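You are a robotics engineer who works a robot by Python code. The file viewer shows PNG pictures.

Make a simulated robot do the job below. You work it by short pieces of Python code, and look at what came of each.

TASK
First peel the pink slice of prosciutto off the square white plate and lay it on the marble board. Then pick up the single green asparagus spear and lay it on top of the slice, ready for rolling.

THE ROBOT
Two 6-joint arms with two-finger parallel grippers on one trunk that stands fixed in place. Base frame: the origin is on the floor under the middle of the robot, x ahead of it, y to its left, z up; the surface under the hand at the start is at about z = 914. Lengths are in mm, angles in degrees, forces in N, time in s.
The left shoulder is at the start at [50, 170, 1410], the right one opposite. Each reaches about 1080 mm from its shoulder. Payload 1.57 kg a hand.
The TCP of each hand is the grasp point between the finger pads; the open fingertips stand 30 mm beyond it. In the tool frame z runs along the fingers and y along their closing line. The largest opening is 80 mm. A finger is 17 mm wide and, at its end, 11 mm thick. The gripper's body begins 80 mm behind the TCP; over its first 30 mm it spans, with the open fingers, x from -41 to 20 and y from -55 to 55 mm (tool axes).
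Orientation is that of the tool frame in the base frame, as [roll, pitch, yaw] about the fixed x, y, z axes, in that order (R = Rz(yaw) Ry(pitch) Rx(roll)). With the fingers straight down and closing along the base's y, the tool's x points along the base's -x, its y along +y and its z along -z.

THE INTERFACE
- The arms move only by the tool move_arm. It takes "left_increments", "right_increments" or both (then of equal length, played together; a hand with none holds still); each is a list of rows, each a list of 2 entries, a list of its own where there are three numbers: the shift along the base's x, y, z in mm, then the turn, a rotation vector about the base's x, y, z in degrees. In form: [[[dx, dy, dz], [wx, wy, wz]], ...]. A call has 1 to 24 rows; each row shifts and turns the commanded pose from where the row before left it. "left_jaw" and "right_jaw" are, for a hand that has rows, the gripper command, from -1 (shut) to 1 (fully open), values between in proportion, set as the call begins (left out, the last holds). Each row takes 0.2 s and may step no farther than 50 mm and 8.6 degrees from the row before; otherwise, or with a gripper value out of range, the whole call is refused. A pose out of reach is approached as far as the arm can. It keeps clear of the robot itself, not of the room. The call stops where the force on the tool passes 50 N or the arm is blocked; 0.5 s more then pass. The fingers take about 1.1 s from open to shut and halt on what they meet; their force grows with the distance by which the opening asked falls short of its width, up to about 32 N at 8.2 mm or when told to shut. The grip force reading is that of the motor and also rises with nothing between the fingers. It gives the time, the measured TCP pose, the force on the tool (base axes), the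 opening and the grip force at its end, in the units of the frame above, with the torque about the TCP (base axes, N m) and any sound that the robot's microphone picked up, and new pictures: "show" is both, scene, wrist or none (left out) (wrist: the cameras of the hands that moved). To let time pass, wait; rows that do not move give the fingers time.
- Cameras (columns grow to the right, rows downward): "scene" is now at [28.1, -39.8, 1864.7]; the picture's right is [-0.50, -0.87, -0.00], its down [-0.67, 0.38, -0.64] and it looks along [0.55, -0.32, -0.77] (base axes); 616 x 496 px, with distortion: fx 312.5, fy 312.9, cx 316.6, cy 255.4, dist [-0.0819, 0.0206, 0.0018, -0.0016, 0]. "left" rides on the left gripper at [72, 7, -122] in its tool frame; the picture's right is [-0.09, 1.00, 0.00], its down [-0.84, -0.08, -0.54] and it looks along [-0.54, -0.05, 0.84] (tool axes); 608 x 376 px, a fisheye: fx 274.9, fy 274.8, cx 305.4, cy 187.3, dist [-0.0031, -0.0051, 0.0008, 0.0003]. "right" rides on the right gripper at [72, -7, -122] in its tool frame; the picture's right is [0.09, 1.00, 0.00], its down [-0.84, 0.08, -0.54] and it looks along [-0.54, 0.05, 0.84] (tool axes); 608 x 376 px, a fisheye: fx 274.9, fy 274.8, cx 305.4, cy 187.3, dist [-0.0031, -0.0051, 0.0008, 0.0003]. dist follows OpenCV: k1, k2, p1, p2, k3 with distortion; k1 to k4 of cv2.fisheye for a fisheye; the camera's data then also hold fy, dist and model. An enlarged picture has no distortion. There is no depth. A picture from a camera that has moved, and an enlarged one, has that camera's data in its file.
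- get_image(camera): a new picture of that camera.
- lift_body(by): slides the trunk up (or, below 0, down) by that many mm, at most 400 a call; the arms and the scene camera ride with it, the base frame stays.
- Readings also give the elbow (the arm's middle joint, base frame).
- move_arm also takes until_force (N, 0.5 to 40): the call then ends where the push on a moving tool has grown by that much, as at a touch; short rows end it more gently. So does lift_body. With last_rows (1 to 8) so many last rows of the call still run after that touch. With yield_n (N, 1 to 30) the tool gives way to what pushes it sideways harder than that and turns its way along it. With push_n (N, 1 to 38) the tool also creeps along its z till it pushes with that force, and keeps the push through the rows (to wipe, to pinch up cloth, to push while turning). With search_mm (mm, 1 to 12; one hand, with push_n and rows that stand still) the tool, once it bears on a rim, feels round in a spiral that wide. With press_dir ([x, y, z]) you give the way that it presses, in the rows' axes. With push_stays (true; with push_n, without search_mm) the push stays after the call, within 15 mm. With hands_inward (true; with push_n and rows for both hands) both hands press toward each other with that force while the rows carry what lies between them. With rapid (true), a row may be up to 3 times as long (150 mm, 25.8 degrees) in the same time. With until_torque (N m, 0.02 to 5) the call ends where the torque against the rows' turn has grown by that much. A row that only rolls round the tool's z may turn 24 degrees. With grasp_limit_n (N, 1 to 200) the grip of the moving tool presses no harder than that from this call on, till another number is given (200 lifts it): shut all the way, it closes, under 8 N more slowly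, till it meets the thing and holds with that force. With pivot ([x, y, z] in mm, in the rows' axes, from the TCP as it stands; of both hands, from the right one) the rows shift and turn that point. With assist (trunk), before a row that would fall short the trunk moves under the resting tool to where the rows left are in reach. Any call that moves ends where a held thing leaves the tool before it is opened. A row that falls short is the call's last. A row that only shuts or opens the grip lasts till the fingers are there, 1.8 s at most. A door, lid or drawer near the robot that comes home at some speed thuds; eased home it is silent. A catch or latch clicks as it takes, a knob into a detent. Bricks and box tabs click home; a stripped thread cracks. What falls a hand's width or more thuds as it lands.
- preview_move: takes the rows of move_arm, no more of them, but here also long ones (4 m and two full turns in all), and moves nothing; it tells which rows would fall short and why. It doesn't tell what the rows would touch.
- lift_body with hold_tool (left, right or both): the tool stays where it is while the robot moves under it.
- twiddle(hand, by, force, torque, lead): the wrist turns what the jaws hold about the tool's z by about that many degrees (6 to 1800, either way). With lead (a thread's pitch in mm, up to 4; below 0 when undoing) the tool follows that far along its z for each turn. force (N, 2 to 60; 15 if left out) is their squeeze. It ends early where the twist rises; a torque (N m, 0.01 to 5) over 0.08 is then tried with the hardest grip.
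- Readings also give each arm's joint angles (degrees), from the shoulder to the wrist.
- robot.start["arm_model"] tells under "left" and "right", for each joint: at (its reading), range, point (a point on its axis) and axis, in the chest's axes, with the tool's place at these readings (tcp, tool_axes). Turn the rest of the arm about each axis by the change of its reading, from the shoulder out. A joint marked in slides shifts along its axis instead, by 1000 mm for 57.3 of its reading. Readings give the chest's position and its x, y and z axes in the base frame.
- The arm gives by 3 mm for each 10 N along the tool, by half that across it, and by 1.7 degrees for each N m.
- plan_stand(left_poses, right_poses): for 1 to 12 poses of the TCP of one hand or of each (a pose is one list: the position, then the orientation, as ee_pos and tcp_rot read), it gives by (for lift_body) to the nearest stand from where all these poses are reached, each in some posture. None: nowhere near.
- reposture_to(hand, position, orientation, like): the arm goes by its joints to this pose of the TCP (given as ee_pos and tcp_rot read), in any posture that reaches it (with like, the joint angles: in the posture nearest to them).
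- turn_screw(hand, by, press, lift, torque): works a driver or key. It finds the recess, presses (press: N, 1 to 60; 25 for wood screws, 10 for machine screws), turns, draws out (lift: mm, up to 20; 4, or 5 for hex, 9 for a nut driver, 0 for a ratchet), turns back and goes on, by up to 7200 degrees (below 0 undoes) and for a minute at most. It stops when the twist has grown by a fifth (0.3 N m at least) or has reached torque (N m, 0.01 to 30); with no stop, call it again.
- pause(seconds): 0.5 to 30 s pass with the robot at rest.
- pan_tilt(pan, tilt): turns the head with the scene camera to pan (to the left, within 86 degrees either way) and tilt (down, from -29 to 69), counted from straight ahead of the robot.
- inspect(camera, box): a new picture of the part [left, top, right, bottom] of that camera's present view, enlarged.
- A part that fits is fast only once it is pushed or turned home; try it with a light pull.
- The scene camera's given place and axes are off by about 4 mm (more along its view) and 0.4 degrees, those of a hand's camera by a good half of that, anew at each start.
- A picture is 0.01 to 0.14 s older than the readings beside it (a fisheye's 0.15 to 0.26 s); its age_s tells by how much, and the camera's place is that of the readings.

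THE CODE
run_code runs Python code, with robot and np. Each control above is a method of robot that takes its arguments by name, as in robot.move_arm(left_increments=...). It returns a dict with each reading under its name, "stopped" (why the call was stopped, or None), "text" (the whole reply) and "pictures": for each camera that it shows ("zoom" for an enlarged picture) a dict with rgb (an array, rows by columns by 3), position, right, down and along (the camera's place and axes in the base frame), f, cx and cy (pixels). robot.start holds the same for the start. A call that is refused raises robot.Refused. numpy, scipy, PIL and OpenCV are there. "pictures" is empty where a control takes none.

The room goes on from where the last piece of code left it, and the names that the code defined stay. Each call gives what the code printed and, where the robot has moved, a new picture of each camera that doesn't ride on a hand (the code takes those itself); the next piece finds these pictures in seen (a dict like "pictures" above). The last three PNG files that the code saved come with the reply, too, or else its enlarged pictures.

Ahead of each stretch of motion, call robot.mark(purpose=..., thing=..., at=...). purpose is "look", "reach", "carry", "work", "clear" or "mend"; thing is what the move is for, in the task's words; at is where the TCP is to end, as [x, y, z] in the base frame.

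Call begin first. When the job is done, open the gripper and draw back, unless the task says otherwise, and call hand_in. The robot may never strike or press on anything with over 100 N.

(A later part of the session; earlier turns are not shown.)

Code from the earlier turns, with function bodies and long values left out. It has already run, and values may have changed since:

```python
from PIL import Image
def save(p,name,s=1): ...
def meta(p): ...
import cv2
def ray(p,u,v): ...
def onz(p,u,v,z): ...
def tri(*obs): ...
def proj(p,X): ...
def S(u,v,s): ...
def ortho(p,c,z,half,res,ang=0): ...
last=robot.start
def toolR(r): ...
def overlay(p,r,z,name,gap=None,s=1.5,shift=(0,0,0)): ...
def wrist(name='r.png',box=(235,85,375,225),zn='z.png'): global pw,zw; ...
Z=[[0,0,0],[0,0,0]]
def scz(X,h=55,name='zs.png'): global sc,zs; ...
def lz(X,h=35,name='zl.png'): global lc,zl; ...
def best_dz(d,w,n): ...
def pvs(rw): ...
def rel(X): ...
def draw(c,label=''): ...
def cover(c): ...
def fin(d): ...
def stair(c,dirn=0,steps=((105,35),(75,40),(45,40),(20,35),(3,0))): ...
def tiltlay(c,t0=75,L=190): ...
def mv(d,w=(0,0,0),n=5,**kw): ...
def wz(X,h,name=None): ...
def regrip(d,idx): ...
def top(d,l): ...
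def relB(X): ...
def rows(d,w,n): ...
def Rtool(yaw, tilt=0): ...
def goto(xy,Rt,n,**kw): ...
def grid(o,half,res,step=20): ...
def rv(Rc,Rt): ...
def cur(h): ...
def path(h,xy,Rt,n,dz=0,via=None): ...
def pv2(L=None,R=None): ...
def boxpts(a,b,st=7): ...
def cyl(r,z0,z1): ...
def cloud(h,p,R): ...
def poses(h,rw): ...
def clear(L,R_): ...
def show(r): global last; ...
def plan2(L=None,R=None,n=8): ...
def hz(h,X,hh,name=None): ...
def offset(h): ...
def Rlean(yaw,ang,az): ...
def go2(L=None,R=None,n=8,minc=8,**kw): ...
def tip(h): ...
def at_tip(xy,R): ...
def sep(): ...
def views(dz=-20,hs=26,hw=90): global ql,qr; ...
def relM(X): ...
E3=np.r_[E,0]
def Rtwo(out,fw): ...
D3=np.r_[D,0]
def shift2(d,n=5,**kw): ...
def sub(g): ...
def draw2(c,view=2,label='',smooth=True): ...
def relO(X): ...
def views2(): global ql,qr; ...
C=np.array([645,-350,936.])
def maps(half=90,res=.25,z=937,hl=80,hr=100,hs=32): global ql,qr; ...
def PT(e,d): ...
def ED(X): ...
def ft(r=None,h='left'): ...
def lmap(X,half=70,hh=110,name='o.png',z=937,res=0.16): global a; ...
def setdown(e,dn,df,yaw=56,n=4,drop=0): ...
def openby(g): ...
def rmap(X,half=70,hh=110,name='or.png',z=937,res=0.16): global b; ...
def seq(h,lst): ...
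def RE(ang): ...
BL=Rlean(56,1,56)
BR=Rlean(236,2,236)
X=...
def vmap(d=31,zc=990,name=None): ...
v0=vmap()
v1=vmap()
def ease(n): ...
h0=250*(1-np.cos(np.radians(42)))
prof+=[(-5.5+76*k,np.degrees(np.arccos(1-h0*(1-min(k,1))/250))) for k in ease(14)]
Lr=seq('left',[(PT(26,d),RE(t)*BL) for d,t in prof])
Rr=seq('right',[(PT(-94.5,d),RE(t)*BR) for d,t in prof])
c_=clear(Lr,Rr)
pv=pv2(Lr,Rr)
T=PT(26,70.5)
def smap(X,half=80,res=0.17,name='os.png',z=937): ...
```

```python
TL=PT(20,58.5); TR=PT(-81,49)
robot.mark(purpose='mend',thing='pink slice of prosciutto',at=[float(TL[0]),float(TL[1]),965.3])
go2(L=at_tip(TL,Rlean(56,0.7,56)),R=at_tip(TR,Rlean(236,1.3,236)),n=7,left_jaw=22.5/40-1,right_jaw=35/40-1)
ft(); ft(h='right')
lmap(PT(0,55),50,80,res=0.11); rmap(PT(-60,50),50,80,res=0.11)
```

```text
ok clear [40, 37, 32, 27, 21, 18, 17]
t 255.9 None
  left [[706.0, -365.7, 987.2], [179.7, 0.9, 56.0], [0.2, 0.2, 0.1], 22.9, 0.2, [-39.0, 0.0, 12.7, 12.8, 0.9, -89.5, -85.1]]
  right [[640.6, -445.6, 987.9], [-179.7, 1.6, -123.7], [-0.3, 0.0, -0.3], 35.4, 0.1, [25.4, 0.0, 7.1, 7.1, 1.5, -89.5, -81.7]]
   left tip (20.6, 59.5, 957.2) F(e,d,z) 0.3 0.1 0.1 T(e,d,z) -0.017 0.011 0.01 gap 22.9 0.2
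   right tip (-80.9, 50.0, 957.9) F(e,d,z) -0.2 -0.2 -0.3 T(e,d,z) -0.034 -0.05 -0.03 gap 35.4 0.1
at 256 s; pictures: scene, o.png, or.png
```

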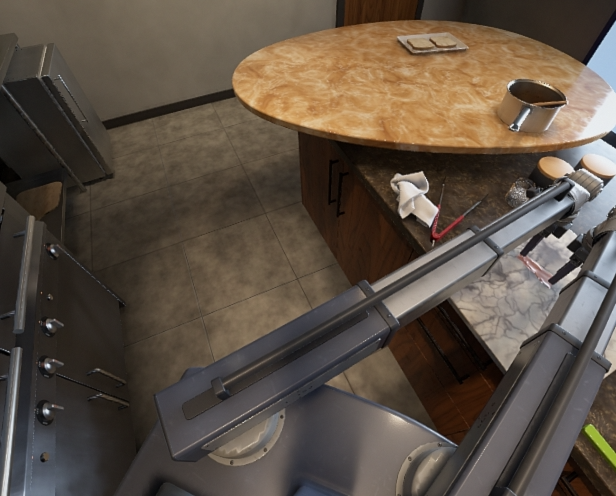

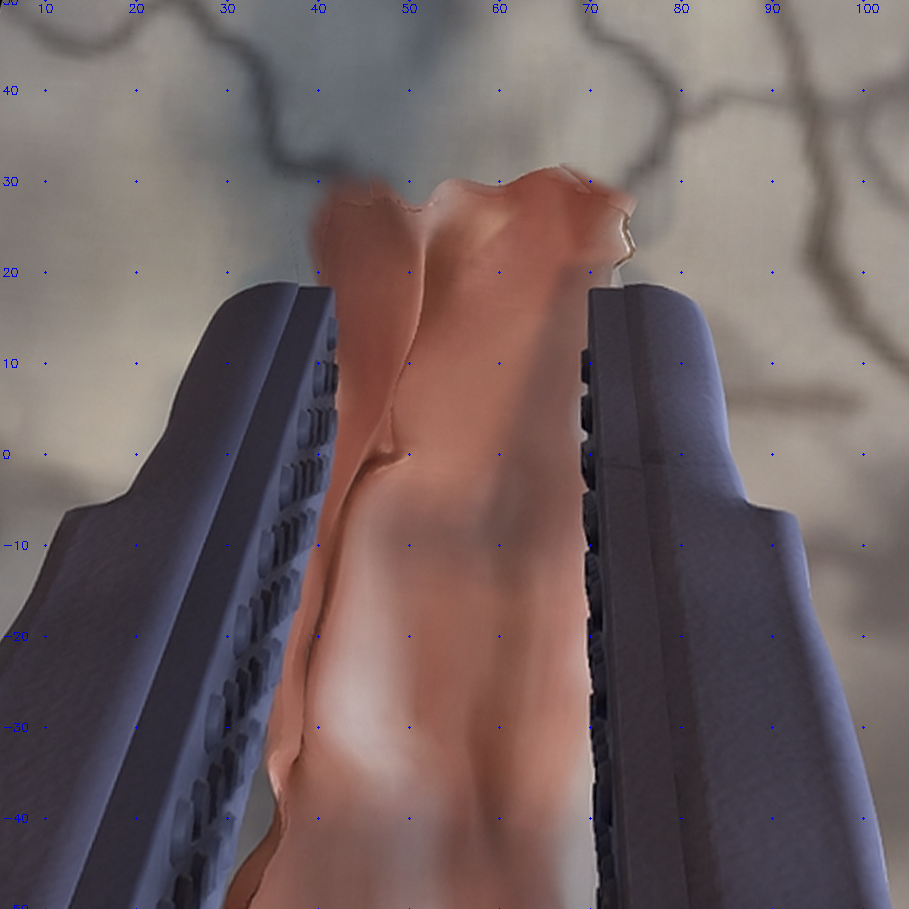

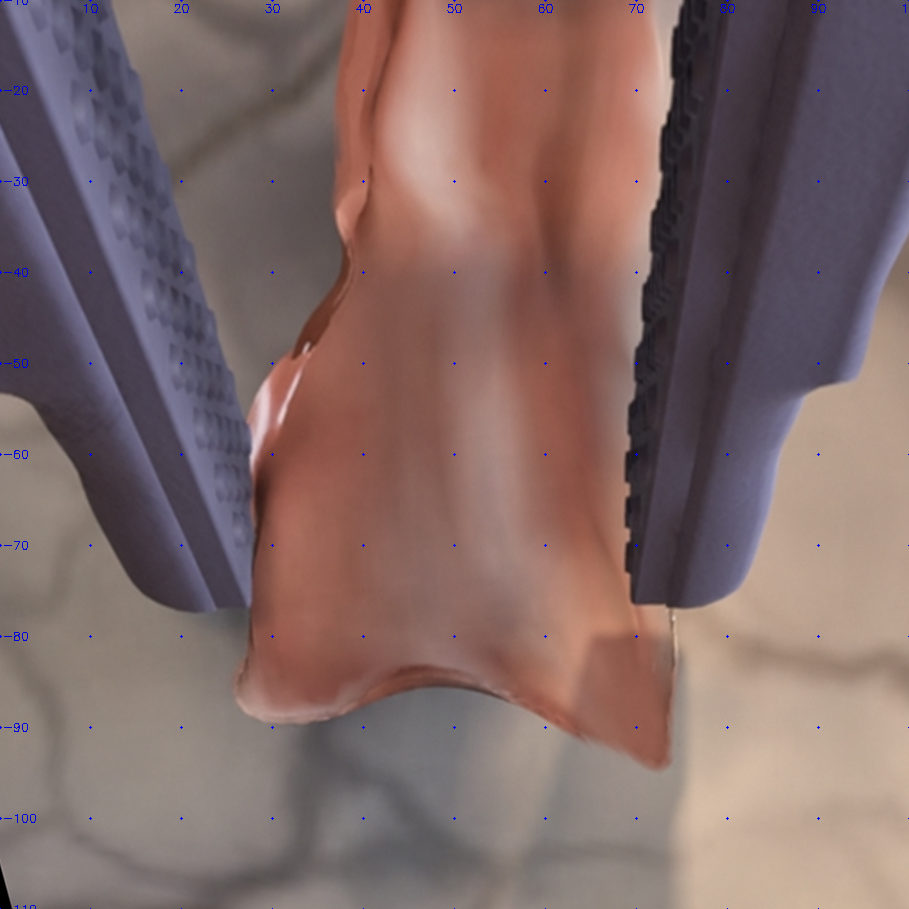

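```python
show(robot.lift_body(by=-25,until_force=14)); ft(); ft(h='right')
fz=[last[h+'_wrist_force'][2] for h in ('left','right')]
if max(fz)<18: show(robot.lift_body(by=-1.0)); ft(); ft(h='right')
a0=hz('left',PT(10,58),55,'a0.png'); b0=hz('right',PT(-72,50),65,'b0.png'); smap(PT(-34,45))
```

```text
t 258.1 the force on the tool changed by as much as was asked; the commanded pose is now the measured one
  left [[705.9, -364.6, 966.0], [179.5, 0.8, 55.9], [0.1, -0.4, 0.1], 22.9, 0.0, [-39.0, 0.0, 12.7, 12.8, 0.8, -89.5, -85.1]]
  right [[641.0, -445.4, 965.6], [-179.9, 1.3, -123.7], [1.9, -1.4, 11.5], 35.1, 0.1, [25.4, 0.0, 7.2, 7.2, 1.4, -89.7, -81.7]]
   left tip (21.5, 58.9, 936.0) F(e,d,z) -0.3 0.3 0.1 T(e,d,z) -0.011 0.019 -0.04 gap 22.9 0.0
   right tip (-80.6, 50.1, 935.6) F(e,d,z) -0.1 2.4 11.5 T(e,d,z) 0.119 -0.092 -0.01 gap 35.1 0.1
t 258.8 None
  left [[705.0, -363.5, 965.9], [179.5, 0.9, 55.9], [0.3, -0.3, 0.6], 22.9, 0.1, [-38.9, 0.0, 12.6, 12.8, 0.9, -89.5, -85.1]]
  right [[640.9, -445.4, 965.5], [-179.9, 1.3, -123.7], [4.4, -2.3, 22.4], 34.6, 0.1, [25.4, 0.0, 7.2, 7.2, 1.4, -89.7, -81.7]]
   left tip (21.9, 57.6, 935.9) F(e,d,z) -0.1 0.4 0.6 T(e,d,z) 0.008 -0.006 0.04 gap 22.9 0.1
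   right tip (-80.7, 50.0, 935.5) F(e,d,z) 0.6 4.9 22.4 T(e,d,z) 0.152 -0.115 0.01 gap 34.6 0.1
at 259 s; pictures: scene, b0.png, zs.png, os.png
```

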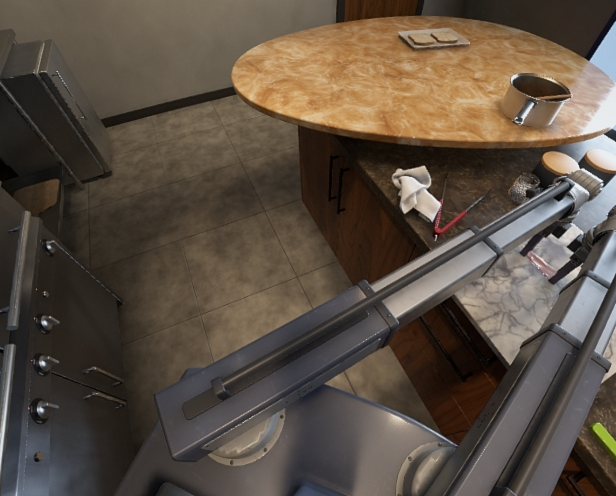

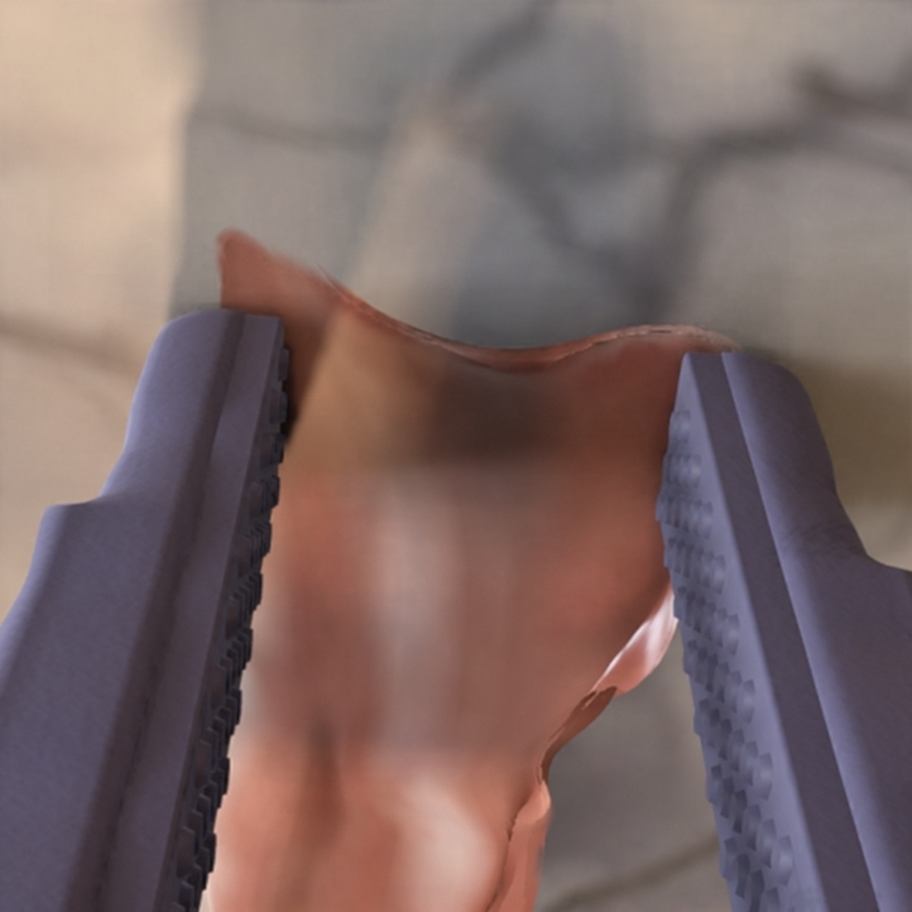

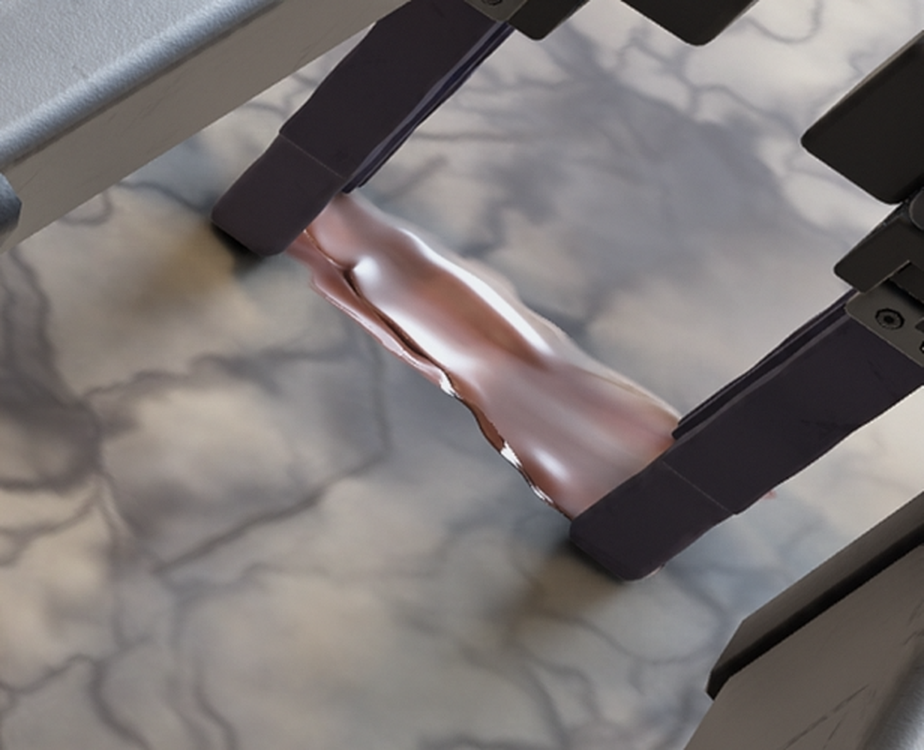

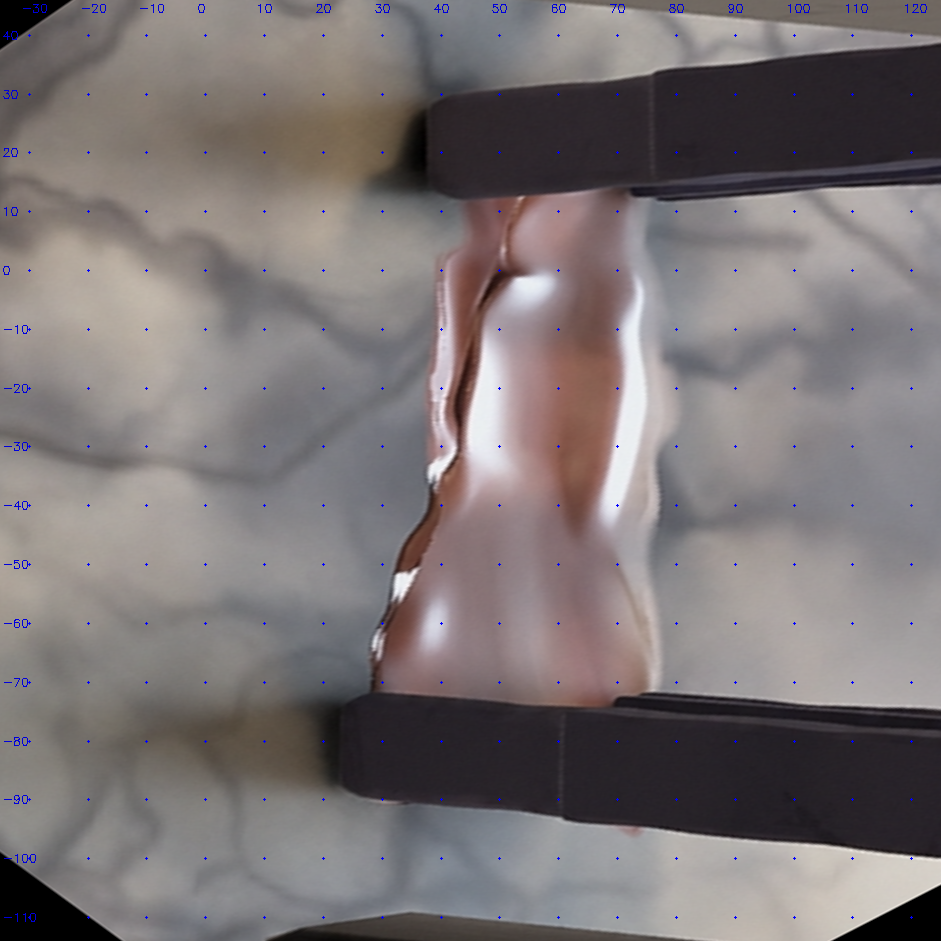

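```python
show(robot.move_arm(right_increments=[Z],right_jaw=58/40-1)); ft(); ft(h='right')
rmap(PT(-40,50),80,120,res=0.17); a0=hz('left',PT(10,58),55,'a0.png')
```

```text
t 259.9 None
  left [[704.8, -363.5, 965.9], [179.5, 0.8, 55.8], [0.6, -0.5, 2.1], 22.9, 0.1, [-38.9, 0.0, 12.6, 12.8, 0.8, -89.5, -85.1]]
  right [[640.8, -445.5, 965.4], [179.9, 1.1, -123.7], [0.6, -1.1, 20.2], 56.5, 0.1, [25.3, 0.0, 7.2, 7.2, 1.1, -90.0, -81.7]]
   left tip (21.8, 57.4, 935.9) F(e,d,z) -0.1 0.8 2.1 T(e,d,z) 0.011 0.017 0.0 gap 22.9 0.1
   right tip (-80.9, 49.9, 935.4) F(e,d,z) -0.6 1.1 20.2 T(e,d,z) 0.002 -0.122 0.01 gap 56.5 0.1
at 260 s; pictures: scene, or.png, a0.png
```

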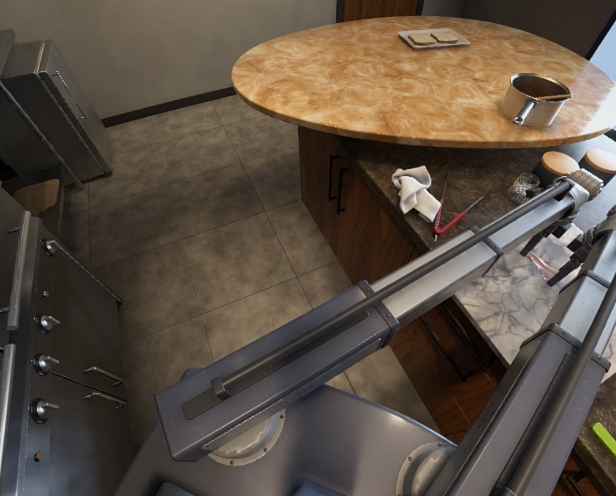

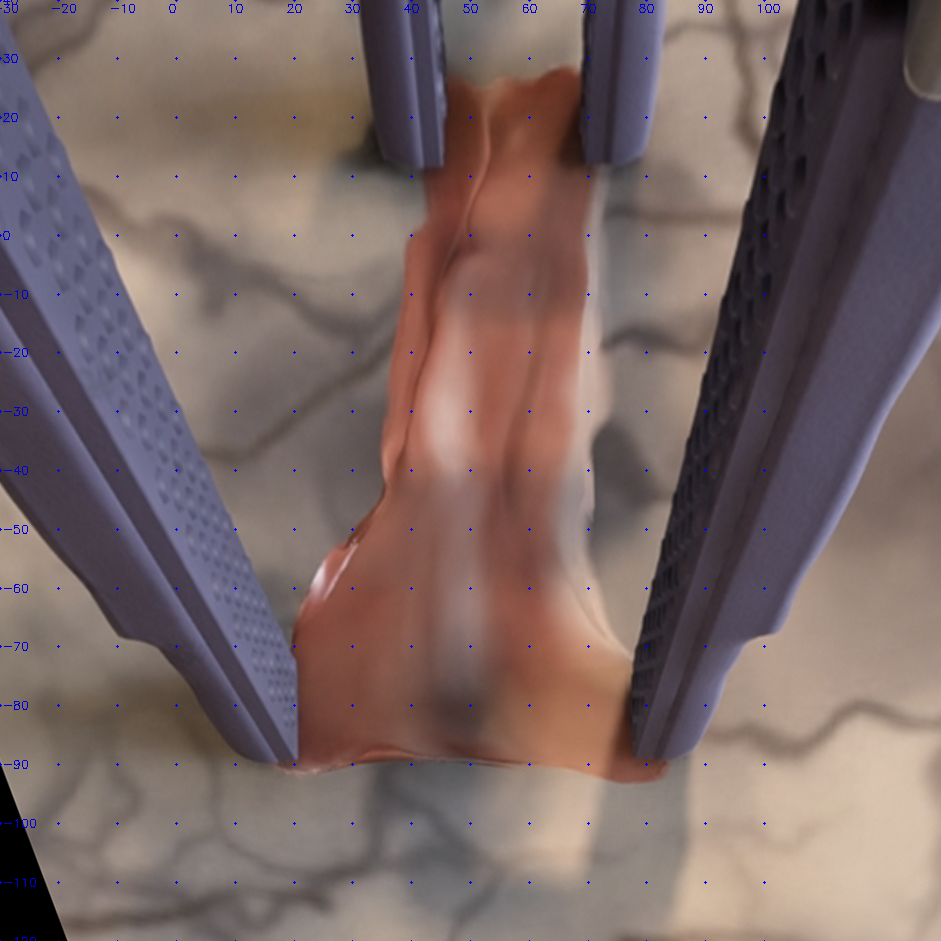

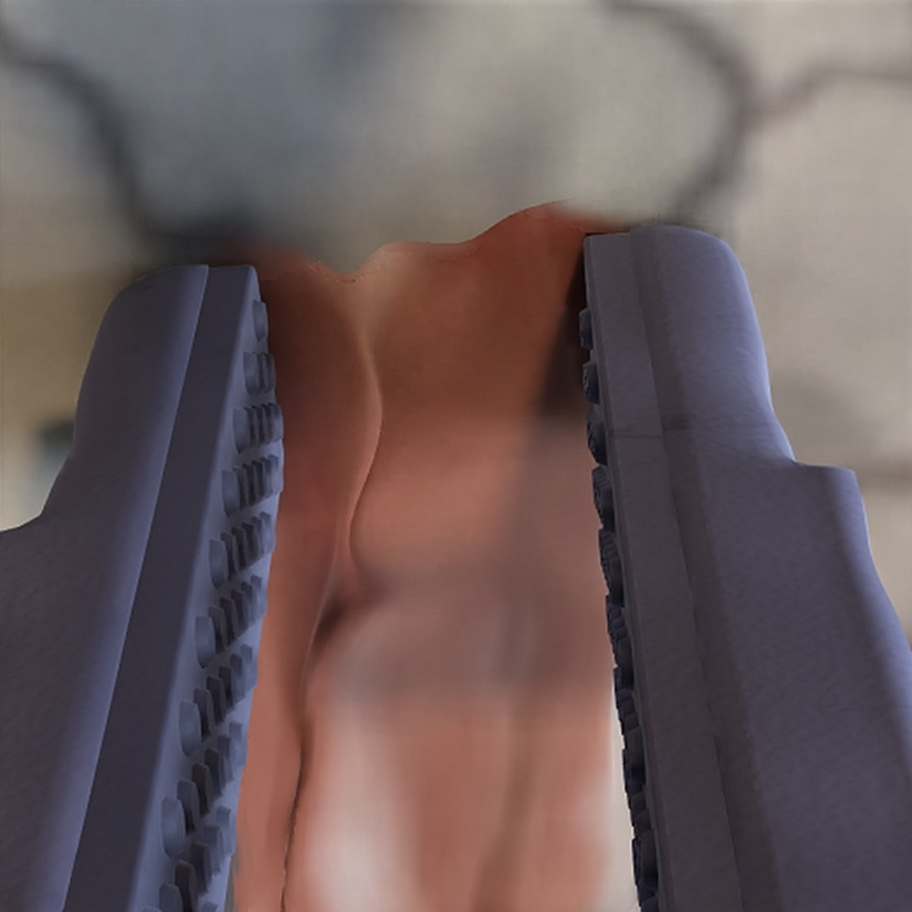

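```python
t0=tip('left')
robot.mark(purpose='mend',thing='pink slice of prosciutto',at=[float(t0[0]),float(t0[1]),965])
go2(L=at_tip(t0,Rtool(56,0.2)),R=at_tip(tip('right'),Rlean(236,20,236)),n=6); ft(); ft(h='right')
show(robot.lift_body(by=-2.8)); ft(); ft(h='right')
openby(48)
lmap(PT(-30,52),80,130,res=0.17); rmap(PT(-30,52),80,120,res=0.17)
```

```text
ok clear [23, 32, 42, 52, 58, 60]
t 261.8 None
  left [[705.2, -364.8, 966.3], [180.0, -0.2, 56.0], [0.0, 0.9, 17.1], 22.9, 0.0, [-39.2, 0.0, 12.7, 12.8, -0.1, -90.0, -84.8]]
  right [[634.4, -453.3, 979.4], [-179.5, 20.5, -123.9], [-0.3, -0.3, -0.1], 57.9, 0.1, [32.6, 0.0, 6.9, 6.9, 20.5, -89.0, -88.8]]
   left tip (21.5, 58.2, 936.3) F(e,d,z) 0.7 -0.5 17.1 T(e,d,z) -0.18 0.037 -0.01 gap 22.9 0.0
   right tip (-81.1, 49.2, 951.3) F(e,d,z) -0.4 -0.1 -0.1 T(e,d,z) 0.0 0.0 -0.01 gap 57.9 0.1
t 262.3 None
  left [[705.0, -364.7, 966.2], [179.8, -0.1, 56.0], [4.1, -1.8, 47.8], 22.6, 0.1, [-39.2, 0.0, 12.7, 12.9, -0.1, -89.9, -84.9]]
  right [[632.2, -451.8, 979.8], [-179.3, 20.6, -123.8], [-0.6, 0.8, 0.2], 57.9, 0.0, [32.5, 0.0, 6.9, 6.9, 20.4, -89.0, -88.7]]
   left tip (21.4, 58.1, 936.2) F(e,d,z) 0.8 4.4 47.8 T(e,d,z) -0.125 0.048 -0.02 gap 22.6 0.1
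   right tip (-81.0, 46.6, 951.7) F(e,d,z) 0.3 -0.9 0.2 T(e,d,z) -0.025 0.017 -0.04 gap 57.9 0.0
t 263.9 None
  left [[705.5, -364.8, 966.2], [179.9, -0.2, 55.9], [0.8, -0.9, 40.2], 46.3, 0.0, [-39.2, 0.0, 12.7, 12.9, -0.1, -90.0, -84.9]]
  right [[632.1, -451.7, 979.1], [-179.4, 20.6, -123.8], [-0.2, 0.1, 0.3], 57.9, 0.1, [32.6, 0.0, 6.9, 6.9, 20.4, -89.0, -88.8]]
   left tip (21.7, 58.5, 936.2) F(e,d,z) -0.3 1.2 40.2 T(e,d,z) 0.08 -0.042 0.02 gap 46.3 0.0
at 264 s; pictures: scene, o.png, or.png
```

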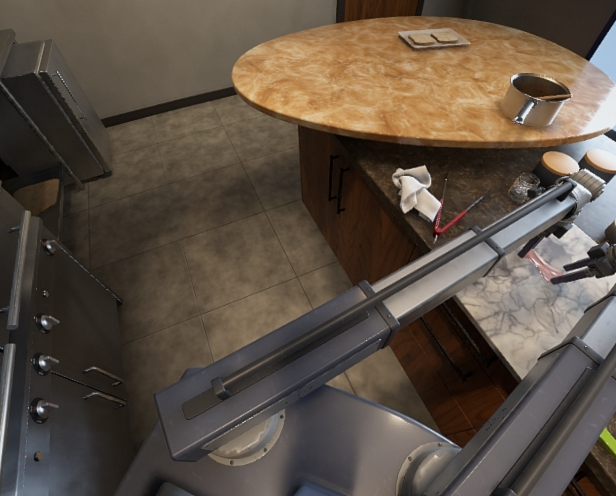

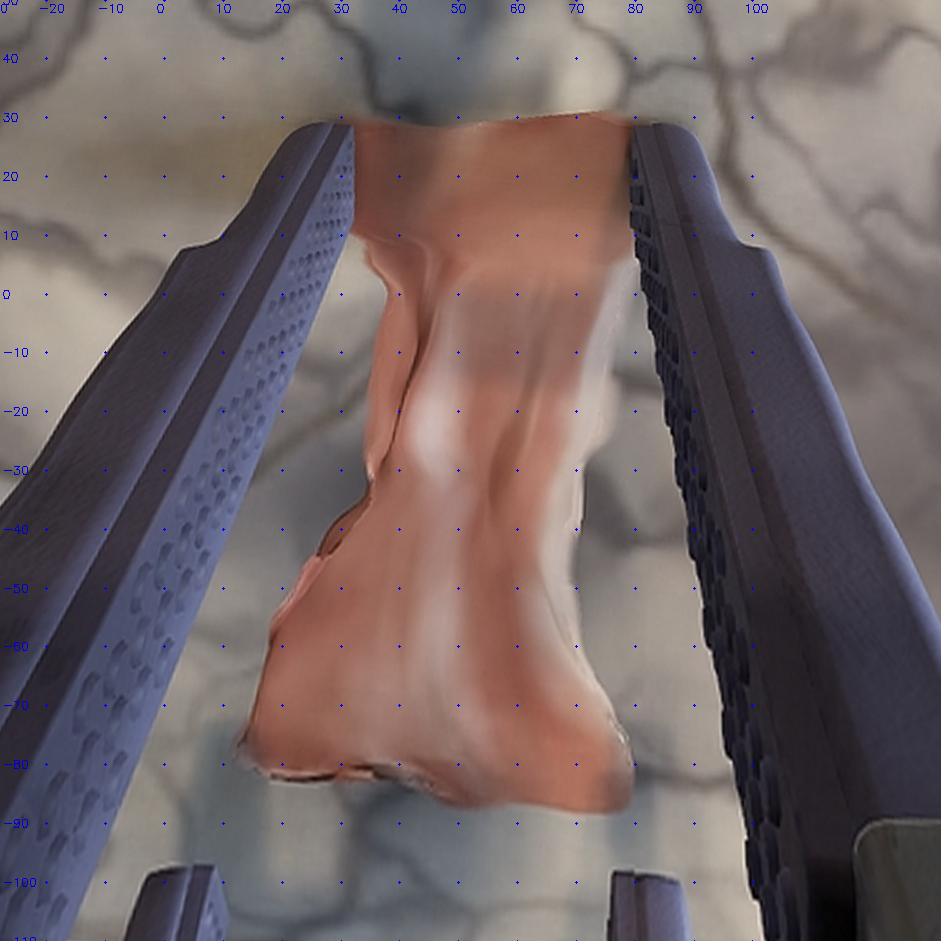

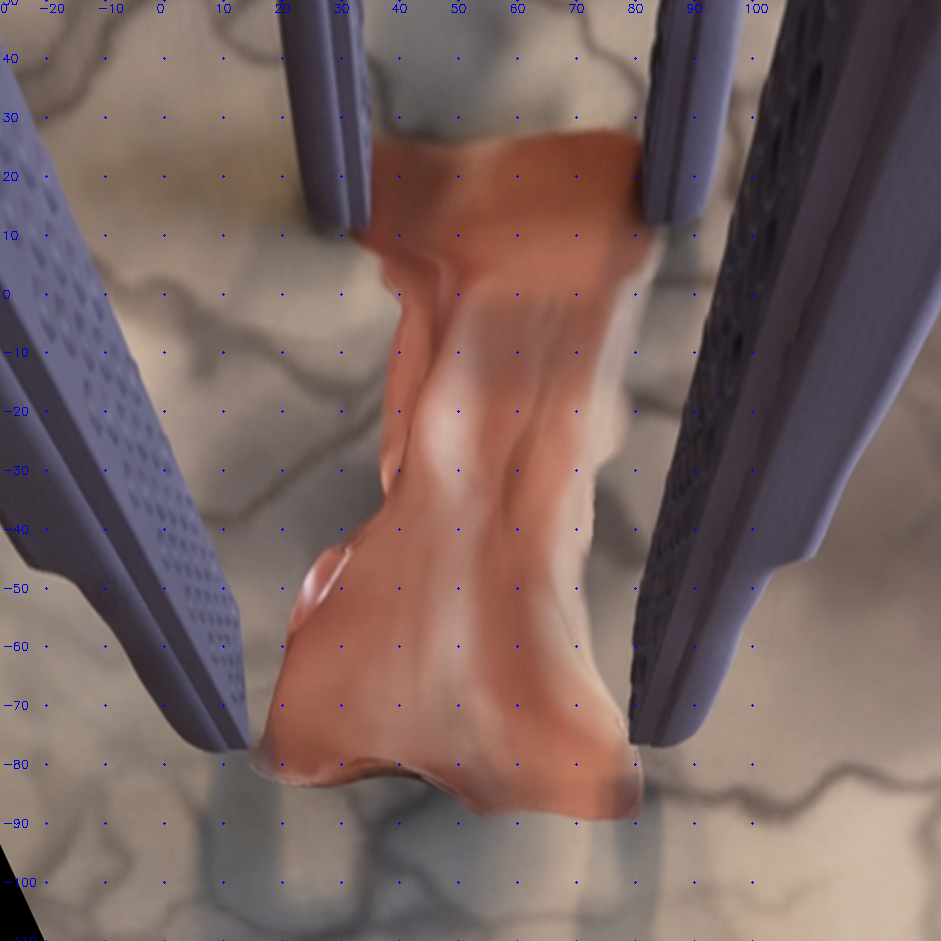

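```python
show(robot.lift_body(by=1.8)); ft()
openby(62)
a0=hz('left',PT(10,58),80,'a0.png')
show(robot.lift_body(by=18)); ft()
lmap(PT(-30,52),80,130,res=0.17); rmap(PT(-30,52),80,120,res=0.17)
```

```text
t 264.6 None
  left [[705.6, -365.0, 966.2], [179.8, -0.2, 55.9], [0.6, 0.4, 27.8], 46.6, 0.1, [-39.2, 0.0, 12.7, 12.9, -0.2, -89.9, -84.8]]
  right [[632.7, -451.1, 978.9], [-179.4, 20.4, -123.8], [-0.7, 0.1, -0.4], 57.9, 0.1, [32.5, 0.0, 6.9, 6.9, 20.4, -89.0, -88.7]]
   left tip (21.6, 58.7, 936.2) F(e,d,z) 0.7 0.3 27.8 T(e,d,z) 0.1 0.005 -0.02 gap 46.6 0.1
t 265.9 None
  left [[705.6, -364.9, 966.2], [179.9, -0.2, 55.9], [0.1, -0.2, 25.5], 60.5, 0.0, [-39.2, 0.0, 12.7, 12.8, -0.2, -90.0, -84.9]]
  right [[632.8, -451.3, 978.9], [-179.4, 20.4, -123.8], [-0.3, 0.4, -0.3], 57.9, 0.1, [32.5, 0.0, 6.9, 6.9, 20.4, -89.0, -88.7]]
   left tip (21.6, 58.6, 936.2) F(e,d,z) -0.1 0.2 25.5 T(e,d,z) 0.005 -0.064 0.02 gap 60.5 0.0
t 266.7 None
  left [[707.4, -366.4, 982.5], [-180.0, -0.3, 55.8], [0.8, 0.9, 0.3], 61.5, 0.1, [-39.2, 0.0, 12.7, 12.9, -0.2, -89.9, -84.9]]
  right [[634.6, -453.2, 997.0], [-179.5, 20.4, -123.8], [-0.4, 0.0, 0.0], 57.9, 0.1, [32.6, 0.0, 6.9, 6.9, 20.4, -89.0, -88.8]]
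   left tip (21.5, 60.9, 952.5) F(e,d,z) 1.2 0.2 0.3 T(e,d,z) -0.031 -0.028 0.03 gap 61.5 0.1
at 267 s; pictures: scene, a0.png, o.png, or.png
```

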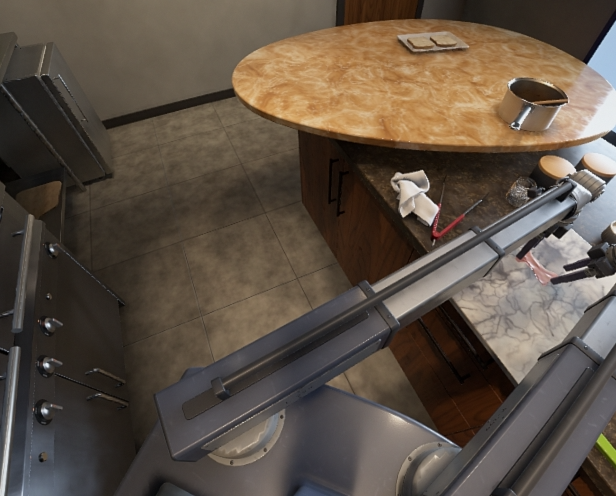

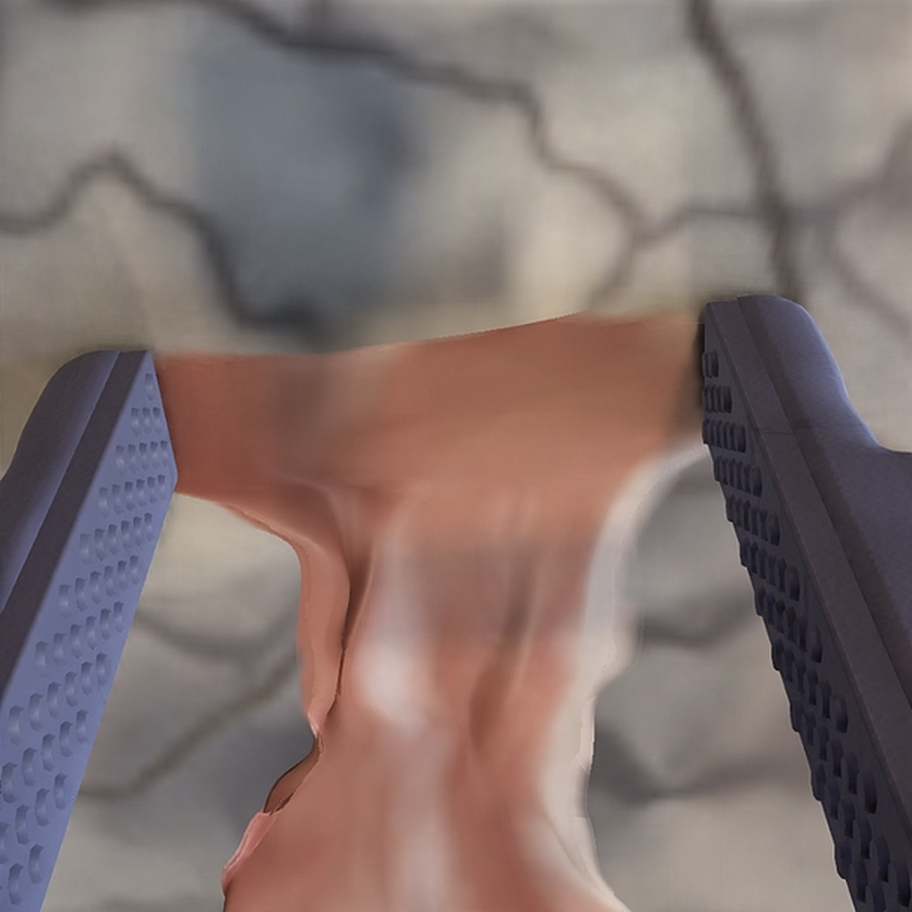

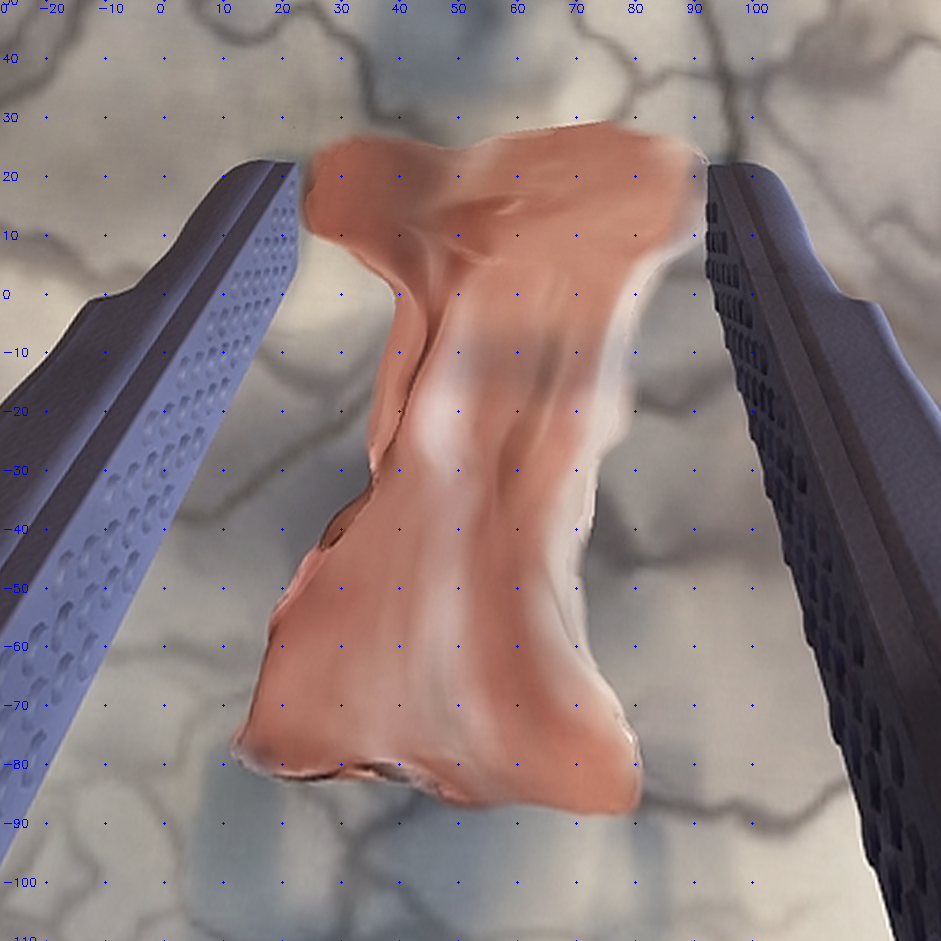

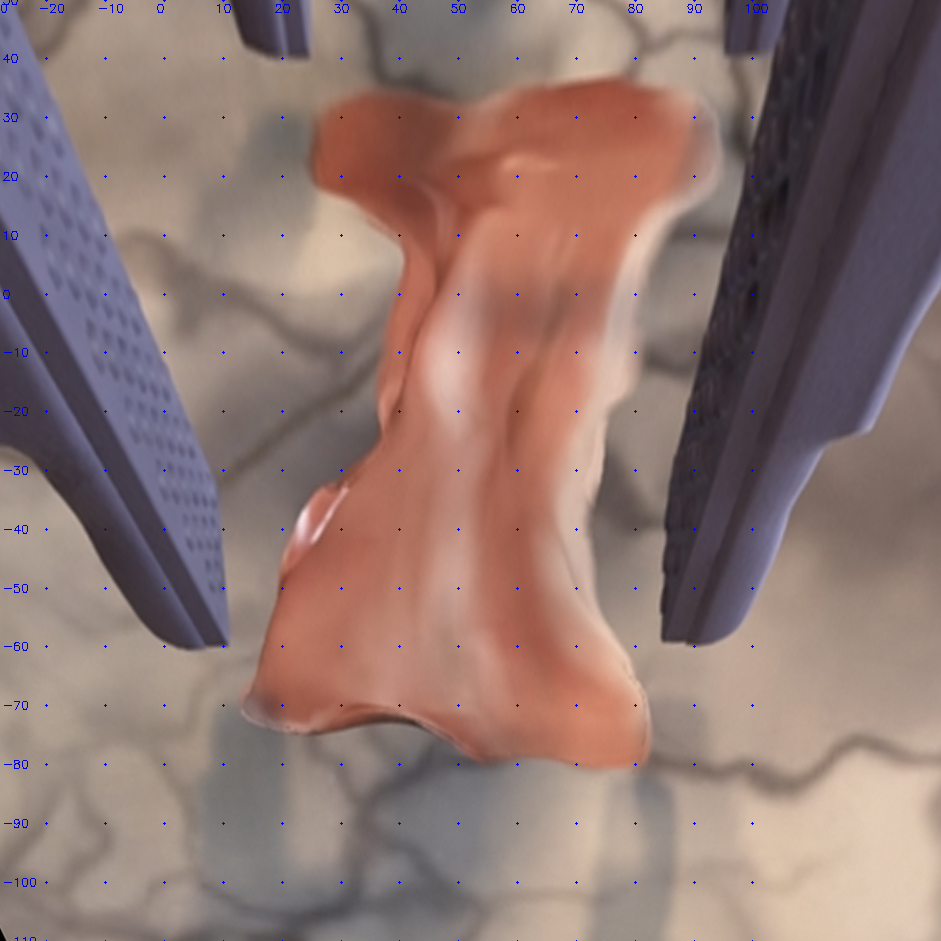

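```python
def press(target=18):
    z=cur('left')[0][2]
    show(robot.lift_body(by=float(962-z),until_force=15)); ft()
    f=last['left_wrist_force'][2]
    if f<target-4: show(robot.lift_body(by=-float(min(1.5,(target-f)/9)))); ft()
T=PT(-13,58.8)
robot.mark(purpose='mend',thing='pink slice of prosciutto',at=[float(T[0]),float(T[1]),965.5])
go2(L=(T[:2],Rtool(50,0.1)),R=at_tip(PT(-118,50),Rlean(236,20,236)),n=11,left_jaw=31/40-1)
press()
a0=hz('left',PT(-15,56),70,'a0.png')
openby(54)
lmap(PT(-30,52),80,130,res=0.17); rmap(PT(-30,52),80,100,res=0.17)
```

```text
ok clear [60, 60, 60, 60, 60, 60, 59, 59, 59, 59, 59]
t 269.2 None
  left [[686.0, -392.0, 982.8], [-179.6, -0.1, 50.3], [-0.4, -0.5, 0.9], 31.7, 0.2, [-41.4, 0.0, 12.8, 12.9, 0.0, -90.2, -88.3]]
  right [[615.3, -483.6, 994.9], [-179.9, 20.0, -124.0], [-0.3, 0.1, -0.5], 57.9, 0.1, [35.6, 0.0, 7.0, 7.0, 20.0, -90.4, -91.5]]
t 271.1 the force on the tool changed by as much as was asked; the commanded pose is now the measured one
  left [[685.7, -391.5, 965.6], [-179.9, -0.1, 50.2], [-1.6, 0.4, 8.3], 22.0, 0.7, [-41.5, 0.0, 12.8, 12.9, -0.1, -89.9, -88.2]]
  right [[615.5, -483.0, 979.2], [-179.9, 20.0, -123.9], [-0.1, 0.5, -0.5], 57.9, 0.0, [35.7, 0.0, 7.0, 7.0, 20.1, -90.4, -91.6]]
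   left tip (-11.6, 56.9, 935.6) F(e,d,z) -0.6 -1.6 8.3 T(e,d,z) -0.014 -0.003 0.0 gap 22.0 0.7
t 271.6 None
  left [[686.7, -394.0, 964.0], [-179.8, -0.1, 50.2], [-0.6, 0.1, 9.3], 30.4, 0.0, [-41.5, 0.0, 12.8, 12.9, -0.1, -89.9, -88.2]]
  right [[615.5, -483.0, 979.2], [-179.9, 20.0, -123.9], [0.0, -0.8, -1.1], 57.9, 0.1, [35.7, 0.0, 7.0, 7.0, 20.1, -90.4, -91.6]]
   left tip (-13.1, 59.1, 934.0) F(e,d,z) -0.3 -0.6 9.3 T(e,d,z) 0.025 -0.053 0.01 gap 30.4 0.0
t 273.2 None
  left [[686.3, -394.0, 964.0], [-179.8, -0.1, 50.2], [0.1, -0.2, 9.0], 54.0, 0.1, [-41.5, 0.0, 12.8, 12.9, -0.1, -89.9, -88.2]]
  right [[615.5, -483.0, 979.2], [-179.9, 20.0, -123.9], [1.3, 0.4, -0.4], 57.9, 0.2, [35.7, 0.0, 7.0, 7.0, 20.1, -90.4, -91.6]]
   left tip (-13.3, 58.7, 934.0) F(e,d,z) -0.1 0.2 9.0 T(e,d,z) 0.019 0.011 0.0 gap 54.0 0.1
at 273 s; pictures: scene, a0.png, o.png, or.png
```

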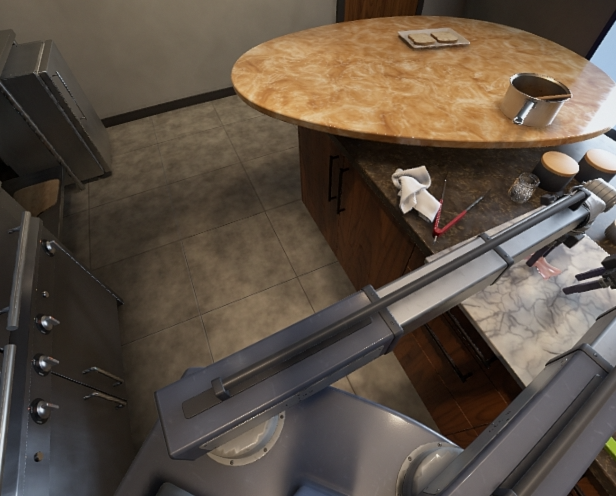

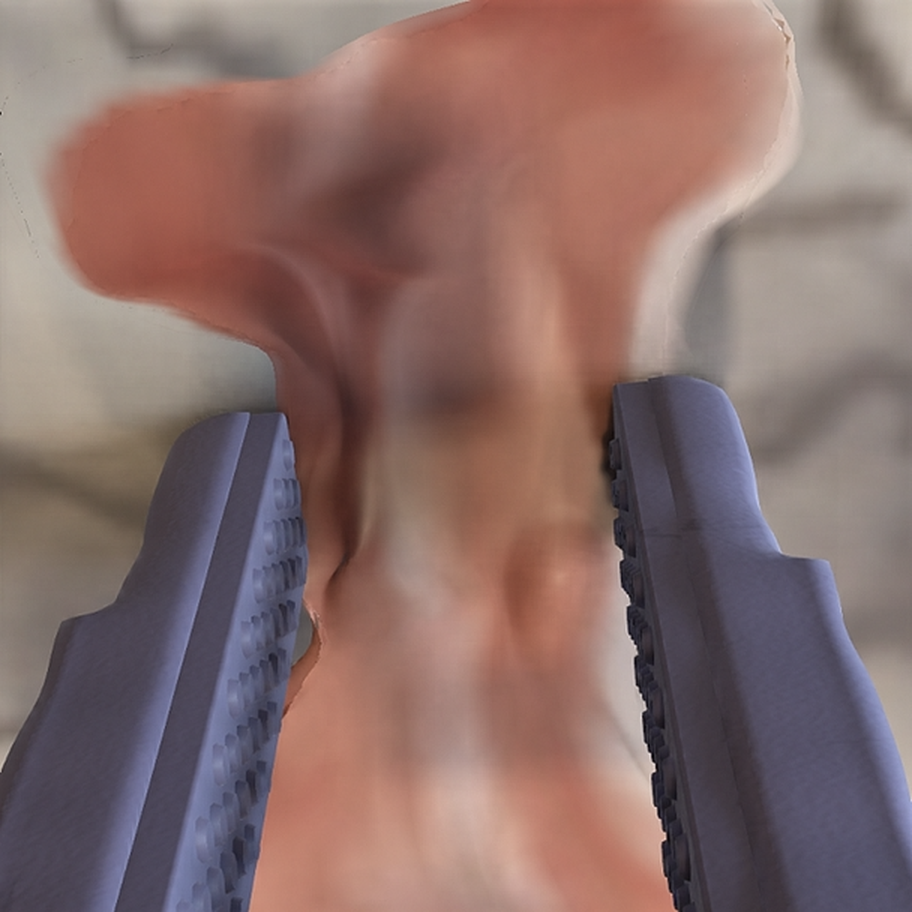

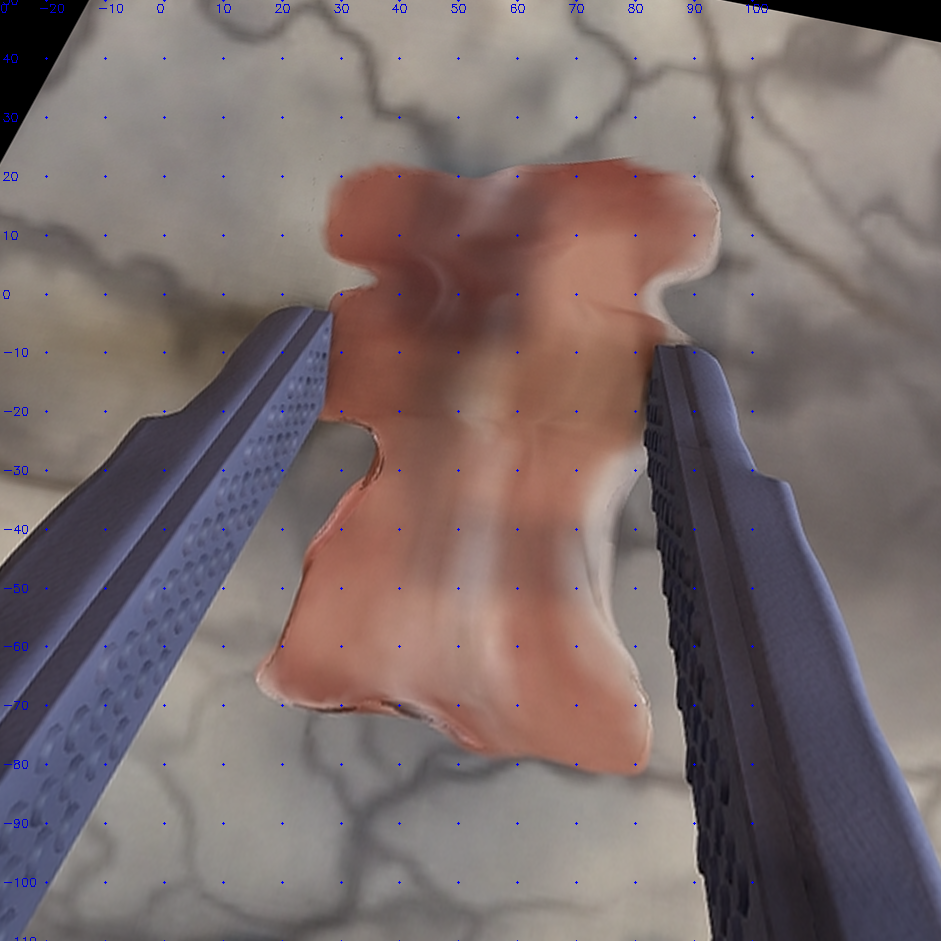

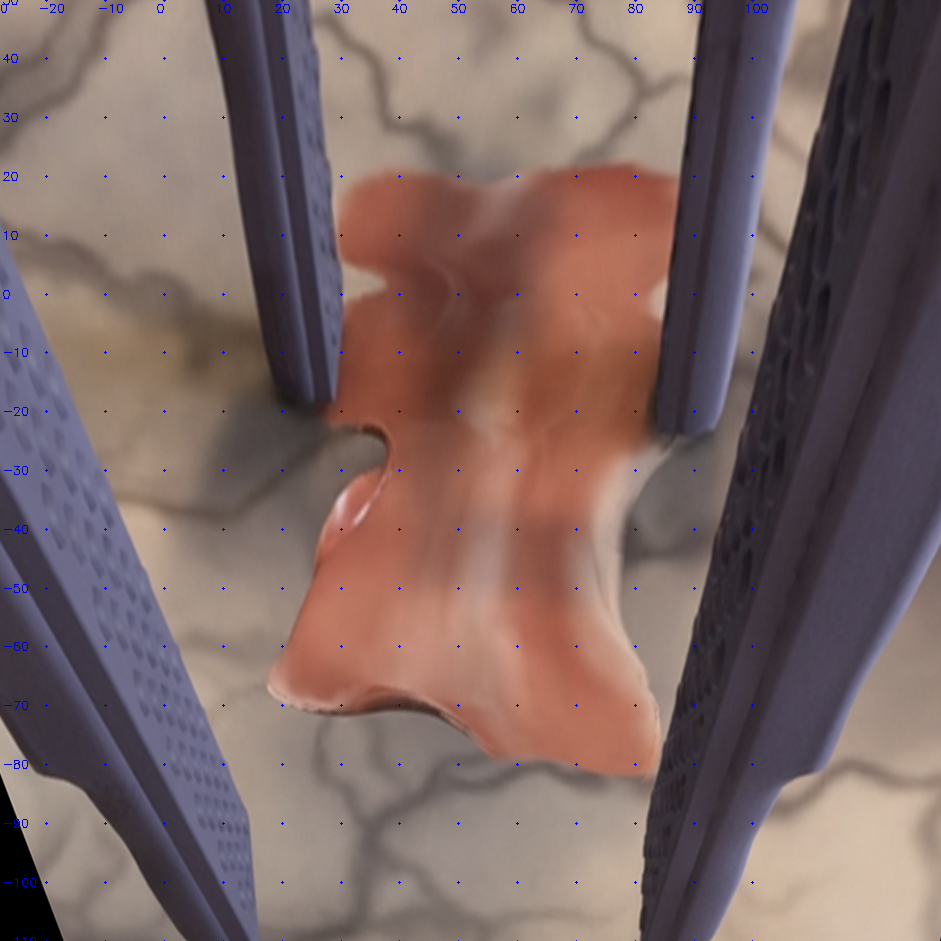

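```python
openby(65)
show(robot.lift_body(by=15)); ft()
robot.pause(seconds=0.5)
lmap(PT(-30,52),70,130,res=0.15); smap(PT(-30,52),70,0.15)
```

```text
t 274.6 None
  left [[685.8, -392.7, 966.6], [-179.8, -0.1, 50.2], [-0.1, 0.4, 9.0], 64.6, 0.0, [-41.5, 0.0, 12.8, 12.9, -0.1, -90.0, -88.1]]
  right [[615.5, -483.0, 979.2], [-179.9, 20.0, -123.9], [-0.4, 0.0, 0.2], 57.9, 0.0, [35.7, 0.0, 7.0, 7.0, 20.1, -90.4, -91.6]]
   left tip (-12.5, 57.6, 936.6) F(e,d,z) 0.3 -0.3 9.0 T(e,d,z) -0.036 0.0 0.04 gap 64.6 0.0
t 275.5 None
  left [[684.7, -392.8, 979.0], [-179.8, -0.1, 50.2], [-0.8, 0.2, -0.8], 65.0, 0.1, [-41.5, 0.0, 12.8, 12.9, -0.1, -90.0, -88.2]]
  right [[615.8, -482.8, 992.3], [-179.9, 20.1, -124.1], [0.2, -0.1, 0.3], 57.9, 0.0, [35.7, 0.0, 7.0, 7.0, 20.1, -90.4, -91.6]]
   left tip (-13.2, 56.7, 949.0) F(e,d,z) -0.3 -0.8 -0.8 T(e,d,z) -0.033 0.022 0.03 gap 65.0 0.1
at 276 s; pictures: scene, o.png, zs.png, os.png
```

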